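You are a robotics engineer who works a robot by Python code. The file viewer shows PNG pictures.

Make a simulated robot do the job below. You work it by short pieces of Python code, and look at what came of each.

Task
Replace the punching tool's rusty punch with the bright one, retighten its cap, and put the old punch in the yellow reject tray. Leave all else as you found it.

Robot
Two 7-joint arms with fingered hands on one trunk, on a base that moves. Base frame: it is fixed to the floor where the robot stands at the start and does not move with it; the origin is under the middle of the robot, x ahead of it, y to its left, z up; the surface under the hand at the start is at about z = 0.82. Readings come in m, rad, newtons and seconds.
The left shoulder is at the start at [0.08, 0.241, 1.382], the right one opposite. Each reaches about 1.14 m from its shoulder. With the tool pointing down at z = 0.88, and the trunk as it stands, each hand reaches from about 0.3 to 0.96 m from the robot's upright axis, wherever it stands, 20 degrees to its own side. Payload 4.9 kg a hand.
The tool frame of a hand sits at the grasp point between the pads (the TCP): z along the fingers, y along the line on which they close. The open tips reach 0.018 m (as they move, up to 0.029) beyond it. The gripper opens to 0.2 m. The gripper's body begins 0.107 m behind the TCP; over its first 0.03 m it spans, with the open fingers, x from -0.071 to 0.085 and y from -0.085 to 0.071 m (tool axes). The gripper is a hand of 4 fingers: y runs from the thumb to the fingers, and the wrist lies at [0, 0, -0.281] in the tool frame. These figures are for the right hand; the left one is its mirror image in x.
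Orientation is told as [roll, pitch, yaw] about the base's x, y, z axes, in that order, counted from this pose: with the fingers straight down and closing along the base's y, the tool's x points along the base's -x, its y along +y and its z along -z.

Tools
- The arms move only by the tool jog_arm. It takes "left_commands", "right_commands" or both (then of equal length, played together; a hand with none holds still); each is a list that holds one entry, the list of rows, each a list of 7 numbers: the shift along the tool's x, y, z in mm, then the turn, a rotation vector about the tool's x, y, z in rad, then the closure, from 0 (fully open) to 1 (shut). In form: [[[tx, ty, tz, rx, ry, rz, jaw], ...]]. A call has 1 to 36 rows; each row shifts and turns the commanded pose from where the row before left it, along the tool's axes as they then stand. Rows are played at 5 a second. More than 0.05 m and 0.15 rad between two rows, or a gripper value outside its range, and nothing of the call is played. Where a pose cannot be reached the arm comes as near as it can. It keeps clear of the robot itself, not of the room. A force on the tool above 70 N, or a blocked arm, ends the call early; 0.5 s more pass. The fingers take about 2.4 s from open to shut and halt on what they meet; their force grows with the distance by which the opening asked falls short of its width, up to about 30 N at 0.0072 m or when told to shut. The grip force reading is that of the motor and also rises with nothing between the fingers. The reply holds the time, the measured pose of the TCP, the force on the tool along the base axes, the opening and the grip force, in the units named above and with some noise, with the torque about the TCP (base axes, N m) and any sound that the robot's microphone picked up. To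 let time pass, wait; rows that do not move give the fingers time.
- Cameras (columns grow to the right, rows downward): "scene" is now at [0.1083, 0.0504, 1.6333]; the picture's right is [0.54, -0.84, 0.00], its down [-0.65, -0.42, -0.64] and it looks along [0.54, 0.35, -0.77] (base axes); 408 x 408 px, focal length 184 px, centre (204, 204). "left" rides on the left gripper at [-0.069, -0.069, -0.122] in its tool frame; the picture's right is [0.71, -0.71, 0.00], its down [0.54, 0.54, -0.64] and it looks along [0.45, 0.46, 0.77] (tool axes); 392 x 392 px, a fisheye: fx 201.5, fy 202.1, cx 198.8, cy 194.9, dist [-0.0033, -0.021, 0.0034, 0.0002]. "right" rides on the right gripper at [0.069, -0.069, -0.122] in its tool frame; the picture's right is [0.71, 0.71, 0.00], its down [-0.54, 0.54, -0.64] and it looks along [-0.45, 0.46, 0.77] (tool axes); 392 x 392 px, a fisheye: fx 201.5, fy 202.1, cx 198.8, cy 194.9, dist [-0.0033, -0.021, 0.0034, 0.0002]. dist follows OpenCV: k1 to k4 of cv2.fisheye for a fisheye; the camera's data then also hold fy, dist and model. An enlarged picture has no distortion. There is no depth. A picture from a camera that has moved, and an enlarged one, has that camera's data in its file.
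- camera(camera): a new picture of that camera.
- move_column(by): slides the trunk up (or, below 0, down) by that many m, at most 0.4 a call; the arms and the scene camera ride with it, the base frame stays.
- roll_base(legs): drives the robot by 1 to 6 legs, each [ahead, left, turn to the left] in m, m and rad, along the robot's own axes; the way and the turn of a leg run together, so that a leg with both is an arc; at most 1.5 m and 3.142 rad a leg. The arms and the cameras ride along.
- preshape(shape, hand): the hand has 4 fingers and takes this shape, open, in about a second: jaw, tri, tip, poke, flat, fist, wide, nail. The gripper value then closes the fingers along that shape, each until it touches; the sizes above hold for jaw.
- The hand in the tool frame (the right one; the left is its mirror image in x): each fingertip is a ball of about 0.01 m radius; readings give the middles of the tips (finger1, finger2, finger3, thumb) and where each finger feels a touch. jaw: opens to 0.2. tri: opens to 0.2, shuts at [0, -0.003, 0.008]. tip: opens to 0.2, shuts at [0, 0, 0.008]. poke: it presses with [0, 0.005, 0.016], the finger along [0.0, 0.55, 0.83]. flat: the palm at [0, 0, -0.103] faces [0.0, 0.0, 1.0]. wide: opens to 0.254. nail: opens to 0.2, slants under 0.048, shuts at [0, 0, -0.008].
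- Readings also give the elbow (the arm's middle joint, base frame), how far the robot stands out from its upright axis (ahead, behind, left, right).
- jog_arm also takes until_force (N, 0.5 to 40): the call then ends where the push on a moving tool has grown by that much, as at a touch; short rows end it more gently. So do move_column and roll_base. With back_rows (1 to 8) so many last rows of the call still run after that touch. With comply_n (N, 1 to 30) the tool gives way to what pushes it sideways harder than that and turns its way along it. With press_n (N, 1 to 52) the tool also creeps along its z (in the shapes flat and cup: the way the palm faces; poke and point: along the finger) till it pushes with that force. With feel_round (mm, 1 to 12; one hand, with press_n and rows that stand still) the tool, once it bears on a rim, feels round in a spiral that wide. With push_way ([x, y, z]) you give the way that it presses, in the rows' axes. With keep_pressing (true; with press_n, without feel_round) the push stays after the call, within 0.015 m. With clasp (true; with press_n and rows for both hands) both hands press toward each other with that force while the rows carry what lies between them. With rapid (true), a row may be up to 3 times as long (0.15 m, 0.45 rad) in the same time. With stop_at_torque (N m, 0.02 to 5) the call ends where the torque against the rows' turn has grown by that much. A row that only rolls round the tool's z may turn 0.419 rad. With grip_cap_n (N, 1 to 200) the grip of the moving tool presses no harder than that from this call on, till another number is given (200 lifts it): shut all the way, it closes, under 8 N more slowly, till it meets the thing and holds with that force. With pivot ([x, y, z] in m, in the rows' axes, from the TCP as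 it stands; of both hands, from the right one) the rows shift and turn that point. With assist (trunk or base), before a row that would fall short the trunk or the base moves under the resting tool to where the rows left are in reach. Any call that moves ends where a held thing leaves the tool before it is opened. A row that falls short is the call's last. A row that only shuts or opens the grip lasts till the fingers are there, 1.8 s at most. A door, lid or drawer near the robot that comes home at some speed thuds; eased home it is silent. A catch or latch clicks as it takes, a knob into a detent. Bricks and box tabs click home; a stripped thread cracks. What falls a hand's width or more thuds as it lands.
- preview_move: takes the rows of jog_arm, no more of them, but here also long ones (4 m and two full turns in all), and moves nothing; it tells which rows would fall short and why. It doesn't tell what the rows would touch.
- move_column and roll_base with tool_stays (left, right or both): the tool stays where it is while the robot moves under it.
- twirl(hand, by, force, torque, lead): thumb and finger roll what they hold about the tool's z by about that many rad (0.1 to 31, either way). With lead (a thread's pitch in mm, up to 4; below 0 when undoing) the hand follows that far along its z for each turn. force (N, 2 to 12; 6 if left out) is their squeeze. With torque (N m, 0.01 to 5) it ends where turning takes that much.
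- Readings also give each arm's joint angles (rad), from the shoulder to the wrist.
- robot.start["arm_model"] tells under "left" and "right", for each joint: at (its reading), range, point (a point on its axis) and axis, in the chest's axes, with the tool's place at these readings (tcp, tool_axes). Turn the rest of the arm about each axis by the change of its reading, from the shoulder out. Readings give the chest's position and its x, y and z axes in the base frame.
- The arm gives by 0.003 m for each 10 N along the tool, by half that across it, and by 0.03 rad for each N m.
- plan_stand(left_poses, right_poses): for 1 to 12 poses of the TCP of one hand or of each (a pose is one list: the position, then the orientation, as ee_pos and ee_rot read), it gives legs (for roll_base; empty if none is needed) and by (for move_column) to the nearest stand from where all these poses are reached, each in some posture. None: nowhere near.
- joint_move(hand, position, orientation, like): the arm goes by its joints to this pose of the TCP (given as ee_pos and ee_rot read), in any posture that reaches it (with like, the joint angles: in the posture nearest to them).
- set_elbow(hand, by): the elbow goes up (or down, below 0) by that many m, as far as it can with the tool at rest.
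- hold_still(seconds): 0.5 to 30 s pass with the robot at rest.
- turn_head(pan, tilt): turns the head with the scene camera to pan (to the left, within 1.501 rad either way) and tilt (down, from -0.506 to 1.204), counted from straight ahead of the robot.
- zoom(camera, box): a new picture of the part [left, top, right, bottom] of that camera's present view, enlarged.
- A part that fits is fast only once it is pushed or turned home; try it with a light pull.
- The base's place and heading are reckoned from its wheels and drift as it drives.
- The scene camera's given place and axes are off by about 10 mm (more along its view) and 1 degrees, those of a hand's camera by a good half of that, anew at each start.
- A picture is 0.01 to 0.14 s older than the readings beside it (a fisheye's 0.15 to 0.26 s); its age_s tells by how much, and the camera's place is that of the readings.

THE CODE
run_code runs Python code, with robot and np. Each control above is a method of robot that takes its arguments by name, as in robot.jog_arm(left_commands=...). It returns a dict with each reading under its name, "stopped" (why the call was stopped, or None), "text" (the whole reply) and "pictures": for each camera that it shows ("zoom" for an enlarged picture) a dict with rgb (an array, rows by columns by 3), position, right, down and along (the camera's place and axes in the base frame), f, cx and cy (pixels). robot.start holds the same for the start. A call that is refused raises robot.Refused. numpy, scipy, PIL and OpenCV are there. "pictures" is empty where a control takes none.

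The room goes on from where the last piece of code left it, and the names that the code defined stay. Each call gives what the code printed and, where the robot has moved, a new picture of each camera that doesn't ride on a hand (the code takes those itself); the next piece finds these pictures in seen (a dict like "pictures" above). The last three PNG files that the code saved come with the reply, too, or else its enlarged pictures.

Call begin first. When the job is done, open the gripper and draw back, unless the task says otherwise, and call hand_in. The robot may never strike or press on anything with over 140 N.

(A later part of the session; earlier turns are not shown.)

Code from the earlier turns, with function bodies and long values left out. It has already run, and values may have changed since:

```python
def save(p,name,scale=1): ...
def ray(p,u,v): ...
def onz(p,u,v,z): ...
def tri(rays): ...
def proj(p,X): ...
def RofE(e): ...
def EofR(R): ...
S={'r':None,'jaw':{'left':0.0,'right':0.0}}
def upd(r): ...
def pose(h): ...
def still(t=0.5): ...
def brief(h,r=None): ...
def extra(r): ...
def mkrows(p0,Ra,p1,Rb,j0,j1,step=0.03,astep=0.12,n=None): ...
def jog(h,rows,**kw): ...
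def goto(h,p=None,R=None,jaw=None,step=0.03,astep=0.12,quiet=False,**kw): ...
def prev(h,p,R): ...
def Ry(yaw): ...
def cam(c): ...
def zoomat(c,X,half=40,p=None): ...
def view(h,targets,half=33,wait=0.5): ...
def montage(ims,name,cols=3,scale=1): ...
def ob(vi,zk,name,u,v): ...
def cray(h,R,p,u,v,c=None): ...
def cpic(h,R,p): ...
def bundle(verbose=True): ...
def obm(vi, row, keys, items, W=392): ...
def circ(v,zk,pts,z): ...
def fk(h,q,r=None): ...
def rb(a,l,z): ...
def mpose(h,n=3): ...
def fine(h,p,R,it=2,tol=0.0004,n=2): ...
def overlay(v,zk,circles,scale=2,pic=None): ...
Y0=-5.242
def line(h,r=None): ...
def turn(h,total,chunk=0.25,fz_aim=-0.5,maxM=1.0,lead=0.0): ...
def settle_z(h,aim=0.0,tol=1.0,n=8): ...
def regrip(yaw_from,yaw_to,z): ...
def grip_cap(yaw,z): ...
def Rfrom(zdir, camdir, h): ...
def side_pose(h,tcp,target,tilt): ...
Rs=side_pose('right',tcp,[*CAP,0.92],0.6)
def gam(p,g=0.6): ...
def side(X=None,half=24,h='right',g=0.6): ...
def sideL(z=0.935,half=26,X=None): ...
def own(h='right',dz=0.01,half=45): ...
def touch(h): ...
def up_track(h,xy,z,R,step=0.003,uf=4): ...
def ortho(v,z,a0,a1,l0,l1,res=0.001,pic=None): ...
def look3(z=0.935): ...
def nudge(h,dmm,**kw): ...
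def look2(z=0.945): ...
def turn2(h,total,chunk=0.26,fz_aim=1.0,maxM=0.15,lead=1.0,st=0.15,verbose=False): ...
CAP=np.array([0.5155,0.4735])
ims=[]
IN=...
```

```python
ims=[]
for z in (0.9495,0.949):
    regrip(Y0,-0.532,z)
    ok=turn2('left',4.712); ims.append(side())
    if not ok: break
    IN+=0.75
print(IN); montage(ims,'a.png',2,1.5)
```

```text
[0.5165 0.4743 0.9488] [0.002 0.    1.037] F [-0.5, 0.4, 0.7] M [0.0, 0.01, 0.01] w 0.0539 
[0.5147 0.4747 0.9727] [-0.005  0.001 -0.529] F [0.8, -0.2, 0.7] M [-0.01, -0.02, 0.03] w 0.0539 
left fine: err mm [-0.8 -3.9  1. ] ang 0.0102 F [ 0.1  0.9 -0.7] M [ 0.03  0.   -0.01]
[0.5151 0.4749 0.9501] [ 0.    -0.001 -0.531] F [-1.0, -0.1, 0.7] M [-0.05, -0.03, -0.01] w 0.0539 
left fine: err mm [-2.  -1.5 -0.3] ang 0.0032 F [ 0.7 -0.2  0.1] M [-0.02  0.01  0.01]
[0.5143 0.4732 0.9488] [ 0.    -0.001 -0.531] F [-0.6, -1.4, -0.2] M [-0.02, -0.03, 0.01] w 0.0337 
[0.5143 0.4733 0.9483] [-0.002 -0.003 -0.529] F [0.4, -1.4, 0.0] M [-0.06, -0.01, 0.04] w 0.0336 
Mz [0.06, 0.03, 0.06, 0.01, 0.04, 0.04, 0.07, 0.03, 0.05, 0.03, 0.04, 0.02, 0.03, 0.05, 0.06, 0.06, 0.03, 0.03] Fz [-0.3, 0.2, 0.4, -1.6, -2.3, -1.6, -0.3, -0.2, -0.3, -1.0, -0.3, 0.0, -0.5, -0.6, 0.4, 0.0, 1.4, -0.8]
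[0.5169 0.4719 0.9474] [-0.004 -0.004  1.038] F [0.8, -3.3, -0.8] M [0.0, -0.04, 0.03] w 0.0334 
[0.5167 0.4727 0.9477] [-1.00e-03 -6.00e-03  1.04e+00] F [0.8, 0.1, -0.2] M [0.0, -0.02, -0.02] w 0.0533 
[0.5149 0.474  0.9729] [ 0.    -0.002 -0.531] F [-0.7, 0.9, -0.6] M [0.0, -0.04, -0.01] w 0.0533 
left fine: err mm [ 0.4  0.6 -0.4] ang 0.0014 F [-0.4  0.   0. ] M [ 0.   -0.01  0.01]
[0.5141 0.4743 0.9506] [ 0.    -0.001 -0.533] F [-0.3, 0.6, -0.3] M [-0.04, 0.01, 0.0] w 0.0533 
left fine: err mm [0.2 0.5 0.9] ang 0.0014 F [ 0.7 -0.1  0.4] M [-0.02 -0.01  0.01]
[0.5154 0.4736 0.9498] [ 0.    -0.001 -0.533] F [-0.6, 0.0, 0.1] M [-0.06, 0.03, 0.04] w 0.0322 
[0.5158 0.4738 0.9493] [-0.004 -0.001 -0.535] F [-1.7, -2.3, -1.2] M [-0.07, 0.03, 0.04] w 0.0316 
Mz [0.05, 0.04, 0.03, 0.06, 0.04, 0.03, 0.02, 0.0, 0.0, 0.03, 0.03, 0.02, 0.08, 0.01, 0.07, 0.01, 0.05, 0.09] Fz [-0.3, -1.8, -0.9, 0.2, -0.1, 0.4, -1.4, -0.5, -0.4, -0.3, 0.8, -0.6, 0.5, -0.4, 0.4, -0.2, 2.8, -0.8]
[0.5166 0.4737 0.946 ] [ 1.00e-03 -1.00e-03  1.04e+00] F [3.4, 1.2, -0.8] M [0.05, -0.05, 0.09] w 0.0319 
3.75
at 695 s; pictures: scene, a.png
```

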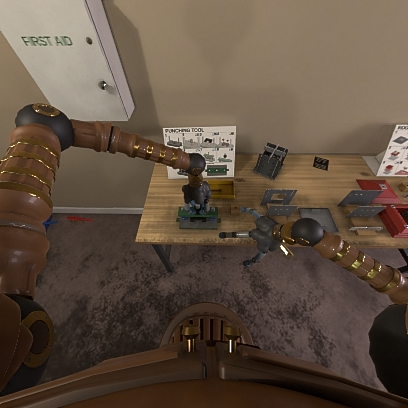

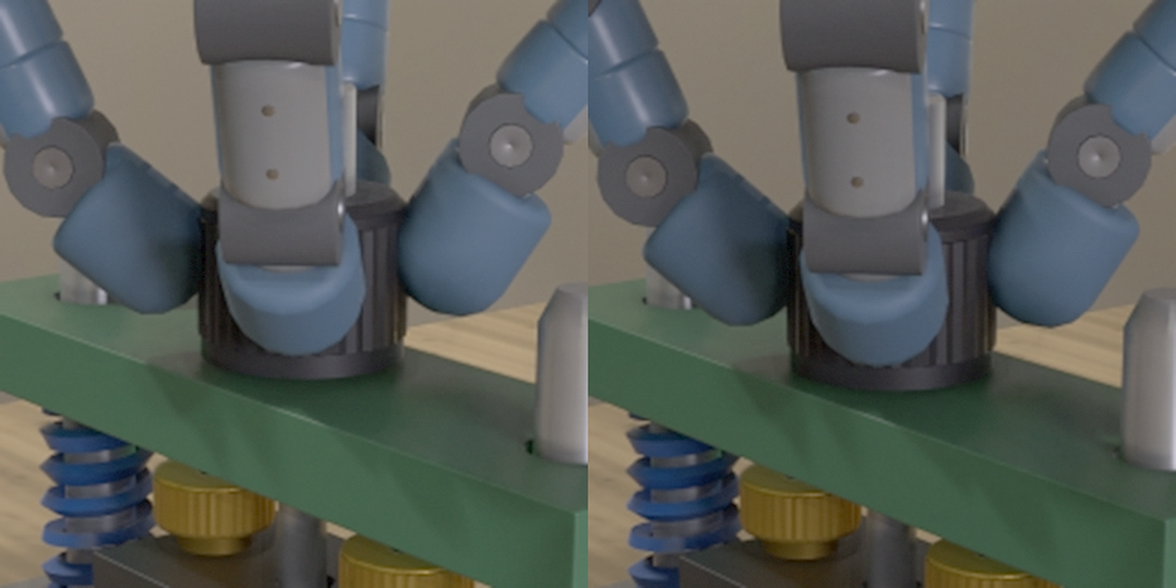

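```python
regrip(Y0,-2.10,0.948)
TQ=[]
def tighten(step,n,limit):
    for i in range(n):
        r=S['r']; F=np.array(r['left_contact_force']); p,R=pose('left')
        corr=np.clip(np.array([0.05*F[0],0.05*F[1],0.1*F[2]])*(np.abs(F)>1.5),-0.5,0.5); t=R.T@corr
        r=jog('left',[[float(t[0]),float(t[1]),float(t[2]),0,0,step,1.0]]+[[0,0,0,0,0,0,1.0]]*3)
        TQ.append((r['left_ee_rot'][2],r['left_moment'][2])); line('left')
        if r['stopped'] or r['left_moment'][2]>limit: return True
    return False
tighten(0.06,40,0.2)
save({'rgb':side()},'a.png',1.5)
```

```text
[0.5152 0.4729 0.9476] [3.00e-03 1.00e-03 1.04e+00] F [0.3, 0.5, -0.3] M [0.02, 0.01, -0.01] w 0.0554 
[0.5159 0.4743 0.9717] [-0.003 -0.003 -2.095] F [0.0, 0.1, 0.2] M [-0.01, 0.02, -0.02] w 0.0552 
left fine: err mm [-0.3 -0.7  0.4] ang 0.0033 F [-0.4 -0.5  0.6] M [0.04 0.03 0.  ]
[0.5168 0.4742 0.9482] [ 0.003  0.004 -2.099] F [0.5, -0.1, 0.0] M [0.0, 0.0, -0.01] w 0.0552 
left fine: err mm [-0.2 -0.1  0.2] ang 0.005 F [ 0.2 -0.2  0.3] M [-0.02  0.    0.02]
[0.5155 0.4732 0.948 ] [-0.003 -0.004 -2.1  ] F [0.9, -1.1, -0.7] M [0.0, 0.06, -0.01] w 0.0347 
[0.5156 0.4732 0.9473] [-0.003 -0.004 -2.1  ] F [0.4, -0.6, -1.0] M [-0.06, -0.06, 0.01] w 0.0349 
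[0.5152 0.4736 0.9495] [-0.004 -0.005 -2.159] F [0.4, -0.3, -2.1] M [0.03, -0.04, 0.04] w 0.0349 
[0.515  0.4738 0.9495] [-0.003 -0.005 -2.218] F [3.5, 1.0, -1.3] M [0.01, -0.1, 0.02] w 0.0349 
[0.5149 0.4738 0.9494] [-3.000e-03 -1.000e-03 -2.278e+00] F [2.8, 0.1, -2.1] M [0.0, -0.08, 0.06] w 0.0355 
[0.5151 0.4739 0.9493] [-1.000e-03  1.000e-03 -2.336e+00] F [0.6, 0.0, -0.9] M [0.01, -0.02, 0.01] w 0.0355 
[0.5151 0.4739 0.9493] [-1.000e-03  0.000e+00 -2.395e+00] F [1.9, 0.4, -1.5] M [-0.04, -0.06, 0.06] w 0.0355 
[0.5153 0.474  0.9492] [-2.000e-03 -2.000e-03 -2.456e+00] F [0.8, 0.2, -1.4] M [-0.05, -0.06, 0.02] w 0.0355 
[0.5153 0.474  0.9473] [-2.000e-03 -1.000e-03 -2.514e+00] F [0.8, 0.3, -1.9] M [-0.07, -0.02, 0.04] w 0.0355 
[0.5149 0.4739 0.9473] [-1.000e-03 -1.000e-03 -2.577e+00] F [0.9, 0.0, -1.1] M [-0.05, -0.04, 0.06] w 0.0355 
[0.5151 0.474  0.9472] [ 0.000e+00 -1.000e-03 -2.635e+00] F [-0.2, 0.6, -0.9] M [-0.04, 0.0, 0.01] w 0.0355 
[0.5152 0.4741 0.947 ] [-2.000e-03 -4.000e-03 -2.697e+00] F [0.7, 0.4, -0.6] M [-0.06, -0.05, 0.02] w 0.0355 
[0.5151 0.4741 0.947 ] [-2.000e-03 -5.000e-03 -2.754e+00] F [1.8, 0.3, -1.0] M [-0.02, -0.06, 0.05] w 0.0355 
[0.5153 0.4741 0.9469] [-2.000e-03 -6.000e-03 -2.815e+00] F [0.4, -0.6, -0.9] M [-0.03, -0.01, 0.05] w 0.0355 
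[0.5152 0.4741 0.9469] [-0.003 -0.006 -2.875] F [2.6, 0.5, -1.6] M [-0.04, -0.09, 0.06] w 0.0355 
[0.5152 0.474  0.9469] [-1.000e-03 -6.000e-03 -2.937e+00] F [2.9, -0.2, -1.6] M [-0.05, -0.04, 0.04] w 0.0355 
[0.5152 0.474  0.9469] [-0.003 -0.003 -2.995] F [2.4, 0.1, 0.5] M [-0.05, -0.08, 0.09] w 0.0355 
[0.5152 0.474  0.9469] [-2.000e-03 -2.000e-03 -3.056e+00] F [2.9, -0.8, 0.1] M [-0.01, -0.08, 0.03] w 0.0355 
[0.5154 0.4741 0.9468] [-1.000e-03 -3.000e-03 -3.117e+00] F [0.7, 0.0, -1.8] M [-0.04, 0.0, 0.02] w 0.0355 
[0.5153 0.474  0.9468] [-2.000e-03 -2.000e-03  3.108e+00] F [3.1, 0.9, -1.3] M [-0.03, -0.07, 0.04] w 0.0355 
[0.5152 0.4737 0.9467] [0.004 0.    3.04 ] F [0.0, 0.1, -2.0] M [-0.04, -0.03, 0.06] w 0.0355 
[0.5149 0.4736 0.9467] [ 1.000e-03 -3.000e-03  2.986e+00] F [2.4, 0.2, -1.1] M [0.01, -0.07, 0.12] w 0.0355 
[0.5147 0.4735 0.9467] [0.    0.    2.928] F [2.8, 0.0, -1.9] M [0.01, -0.06, 0.1] w 0.0354 
[0.5153 0.4756 0.9471] [1.000e-03 1.000e-03 2.872e+00] F [2.8, -0.8, -1.1] M [0.01, -0.04, 0.17] w 0.0354 
[0.5156 0.4753 0.947 ] [-1.000e-03 -3.000e-03  2.807e+00] F [0.0, 1.6, -1.5] M [0.03, -0.02, 0.2] w 0.0349 
[0.5155 0.4751 0.947 ] [ 0.    -0.004  2.752] F [2.1, 0.0, -1.2] M [0.05, -0.03, 0.26] w 0.0349
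at 731 s; pictures: scene, a.png
```

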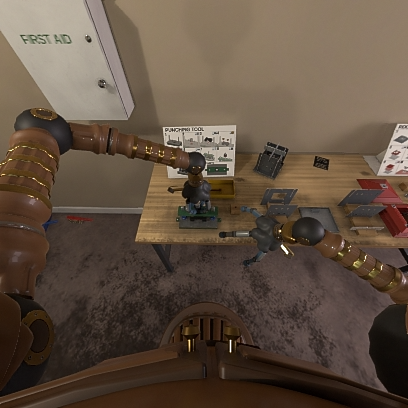

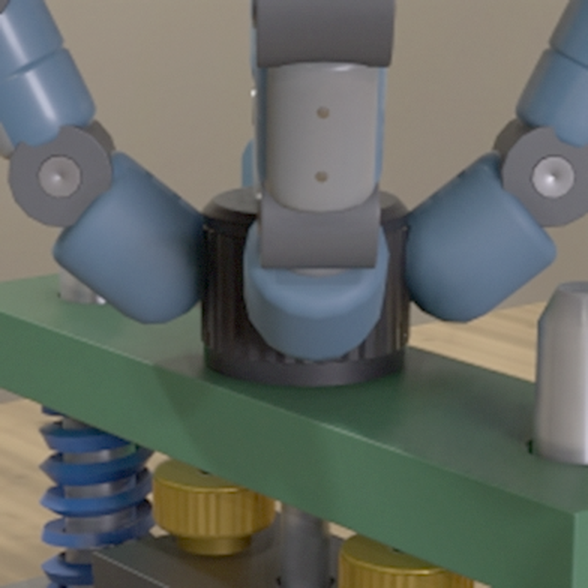

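```python
tighten(0.02,22,0.48)
print(mpose('left',2)[3])
```

```text
[0.5155 0.4751 0.947 ] [-1.000e-03 -2.000e-03  2.734e+00] F [1.9, 0.8, -1.6] M [0.06, -0.04, 0.31] w 0.0349 
[0.5156 0.4751 0.9469] [ 3.000e-03 -1.000e-03  2.711e+00] F [2.3, 0.5, -1.2] M [0.08, -0.07, 0.3] w 0.0352 
[0.5158 0.4751 0.9469] [ 1.000e-03 -3.000e-03  2.695e+00] F [1.0, -1.3, -0.6] M [0.07, 0.0, 0.3] w 0.0352 
[0.5166 0.4741 0.9474] [ 0.005 -0.003  2.674] F [0.4, -0.1, -1.8] M [0.09, 0.08, 0.35] w 0.0354 
[0.5167 0.4741 0.9474] [ 0.003 -0.005  2.656] F [-0.2, -0.6, 0.5] M [0.05, 0.05, 0.36] w 0.0354 
[0.5165 0.474  0.9474] [ 0.005 -0.005  2.632] F [1.8, 0.1, -1.8] M [0.09, 0.02, 0.35] w 0.0355 
[0.5166 0.474  0.9472] [ 0.004 -0.008  2.617] F [0.1, 0.2, -0.4] M [0.04, 0.0, 0.37] w 0.0355 
[0.5167 0.474  0.9472] [ 1.000e-03 -4.000e-03  2.592e+00] F [-1.4, -0.3, -0.2] M [0.0, 0.04, 0.29] w 0.0355 
[0.5167 0.4739 0.9472] [ 0.005 -0.009  2.574] F [-2.5, 2.0, 0.4] M [0.02, 0.01, 0.34] w 0.0355 
[0.5165 0.474  0.9472] [ 0.000e+00 -1.000e-03  2.552e+00] F [1.0, 0.9, -0.6] M [0.03, 0.03, 0.37] w 0.0355 
[0.5165 0.4741 0.9472] [ 2.000e-03 -3.000e-03  2.537e+00] F [0.9, 0.1, -0.6] M [0.03, 0.02, 0.41] w 0.0355 
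[0.5163 0.4741 0.9472] [ 0.    -0.003  2.518] F [2.5, 0.0, 0.7] M [0.01, -0.02, 0.5] w 0.0355 
[ 0.01  -0.025  0.475]
at 744 s; pictures: scene
```

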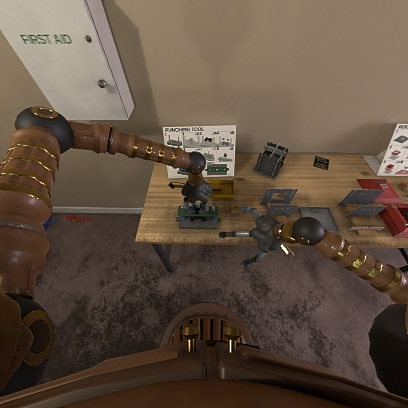

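```python
tighten(0.02,1,0.55)
print(mpose('left',2)[3])
save({'rgb':side()},'a.png',1.5)
```

```text
[0.5164 0.4742 0.9471] [ 0.003 -0.003  2.501] F [0.1, -0.4, -0.3] M [0.05, -0.02, 0.66] w 0.0354 
[ 0.005 -0.02   0.695]
at 746 s; pictures: scene, a.png
```

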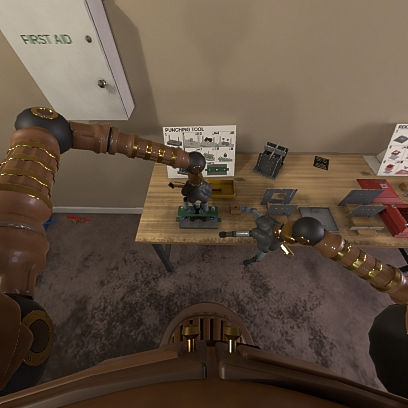

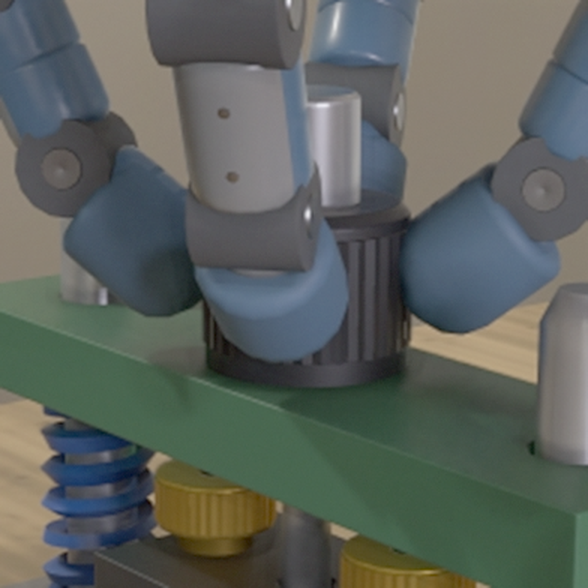

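```python
r=jog('left',[[0,0,0,0,0,0,0.73]]*2); line('left'); extra(r)
goto('left',[*CAP,1.03],Ry(2.50),step=0.01,until_force=5,quiet=True); line('left')
goto('left',rb(0.50,0.33,1.12),Ry(3.3),jaw=0.0,quiet=True); line('left')
still(1.0)
fin=side([*CAP,0.915],40)
goto('right',rb(0.47,-0.17,1.05),Rs,step=0.02,quiet=True)
goto('right',rb(0.52,-0.28,1.15),Ry(0.26),quiet=True); line('right')
still(2.0)
save({'rgb':fin},'a.png',2)
save(zoomat('scene',rb(0.72,-0.04,0.87),42),'b.png',2)
save(zoomat('scene',rb(0.75,-0.35,0.87),90),'c.png',2)
```

```text
[0.5163 0.4748 0.9455] [ 0.003 -0.004  2.482] F [-0.9, -0.1, 0.7] M [-0.03, -0.02, -0.03] w 0.0541 
   >> left joints allow a turn about the tool's z of: [1.745, -4.189]
[0.5143 0.4726 1.0302] [-4.000e-03  2.000e-03  2.499e+00] F [0.0, -0.3, -0.4] M [0.01, -0.04, 0.0] w 0.0539 
[0.3196 0.7201 1.12  ] [ 0.005 -0.005 -2.983] F [0.2, 0.8, 0.3] M [-0.02, -0.02, 0.03] w 0.1996 
[0.5016 0.1357 1.1512] [ 0.002 -0.001  0.261] F [0.2, 0.5, -0.7] M [0.03, 0.02, -0.05] w 0.1978
at 761 s; pictures: scene, a.png, b.png, c.png
```

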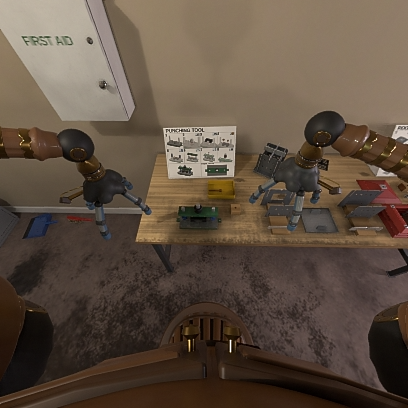

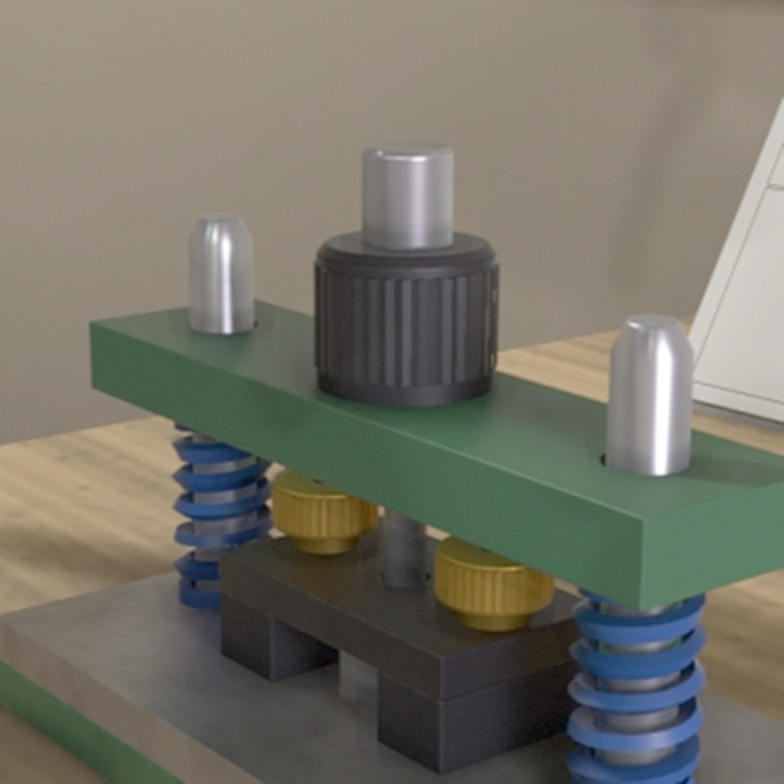

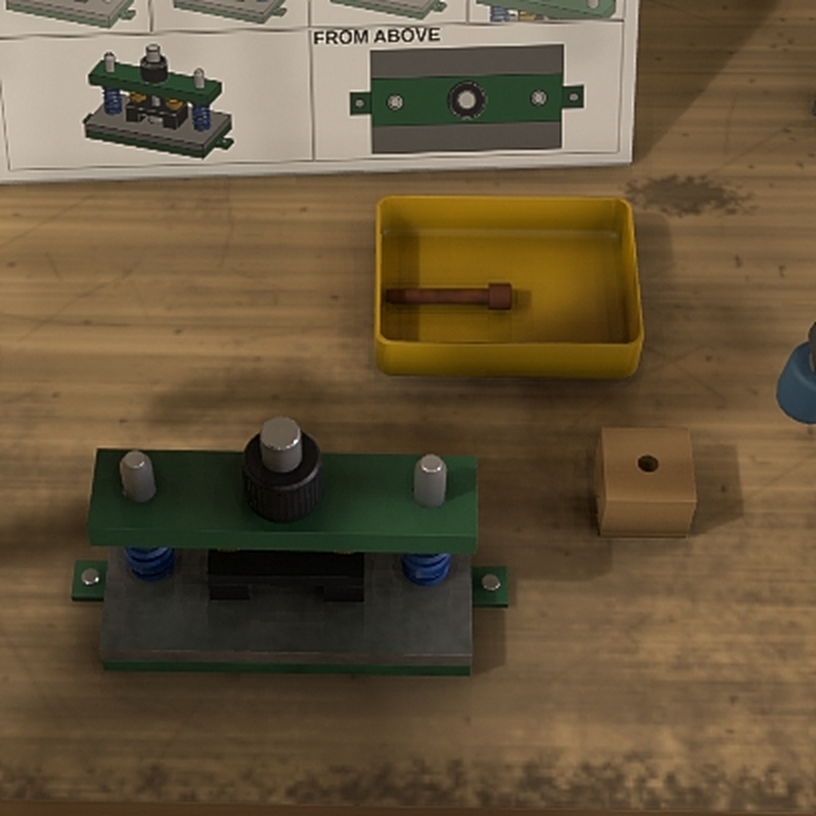

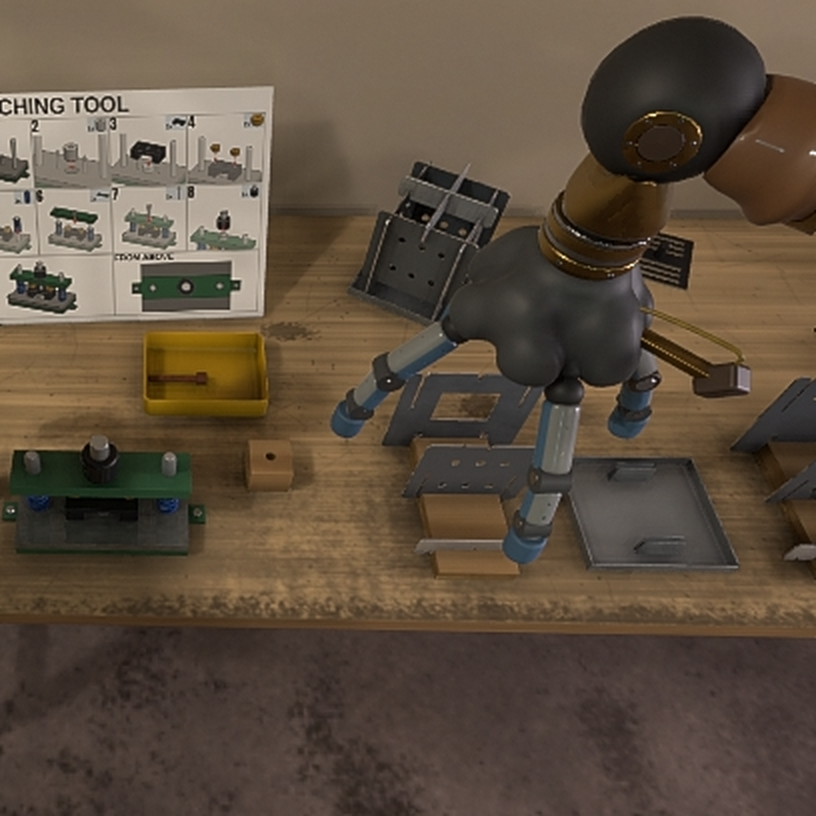

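Request:
hand_in()

```text
Handed in.
```

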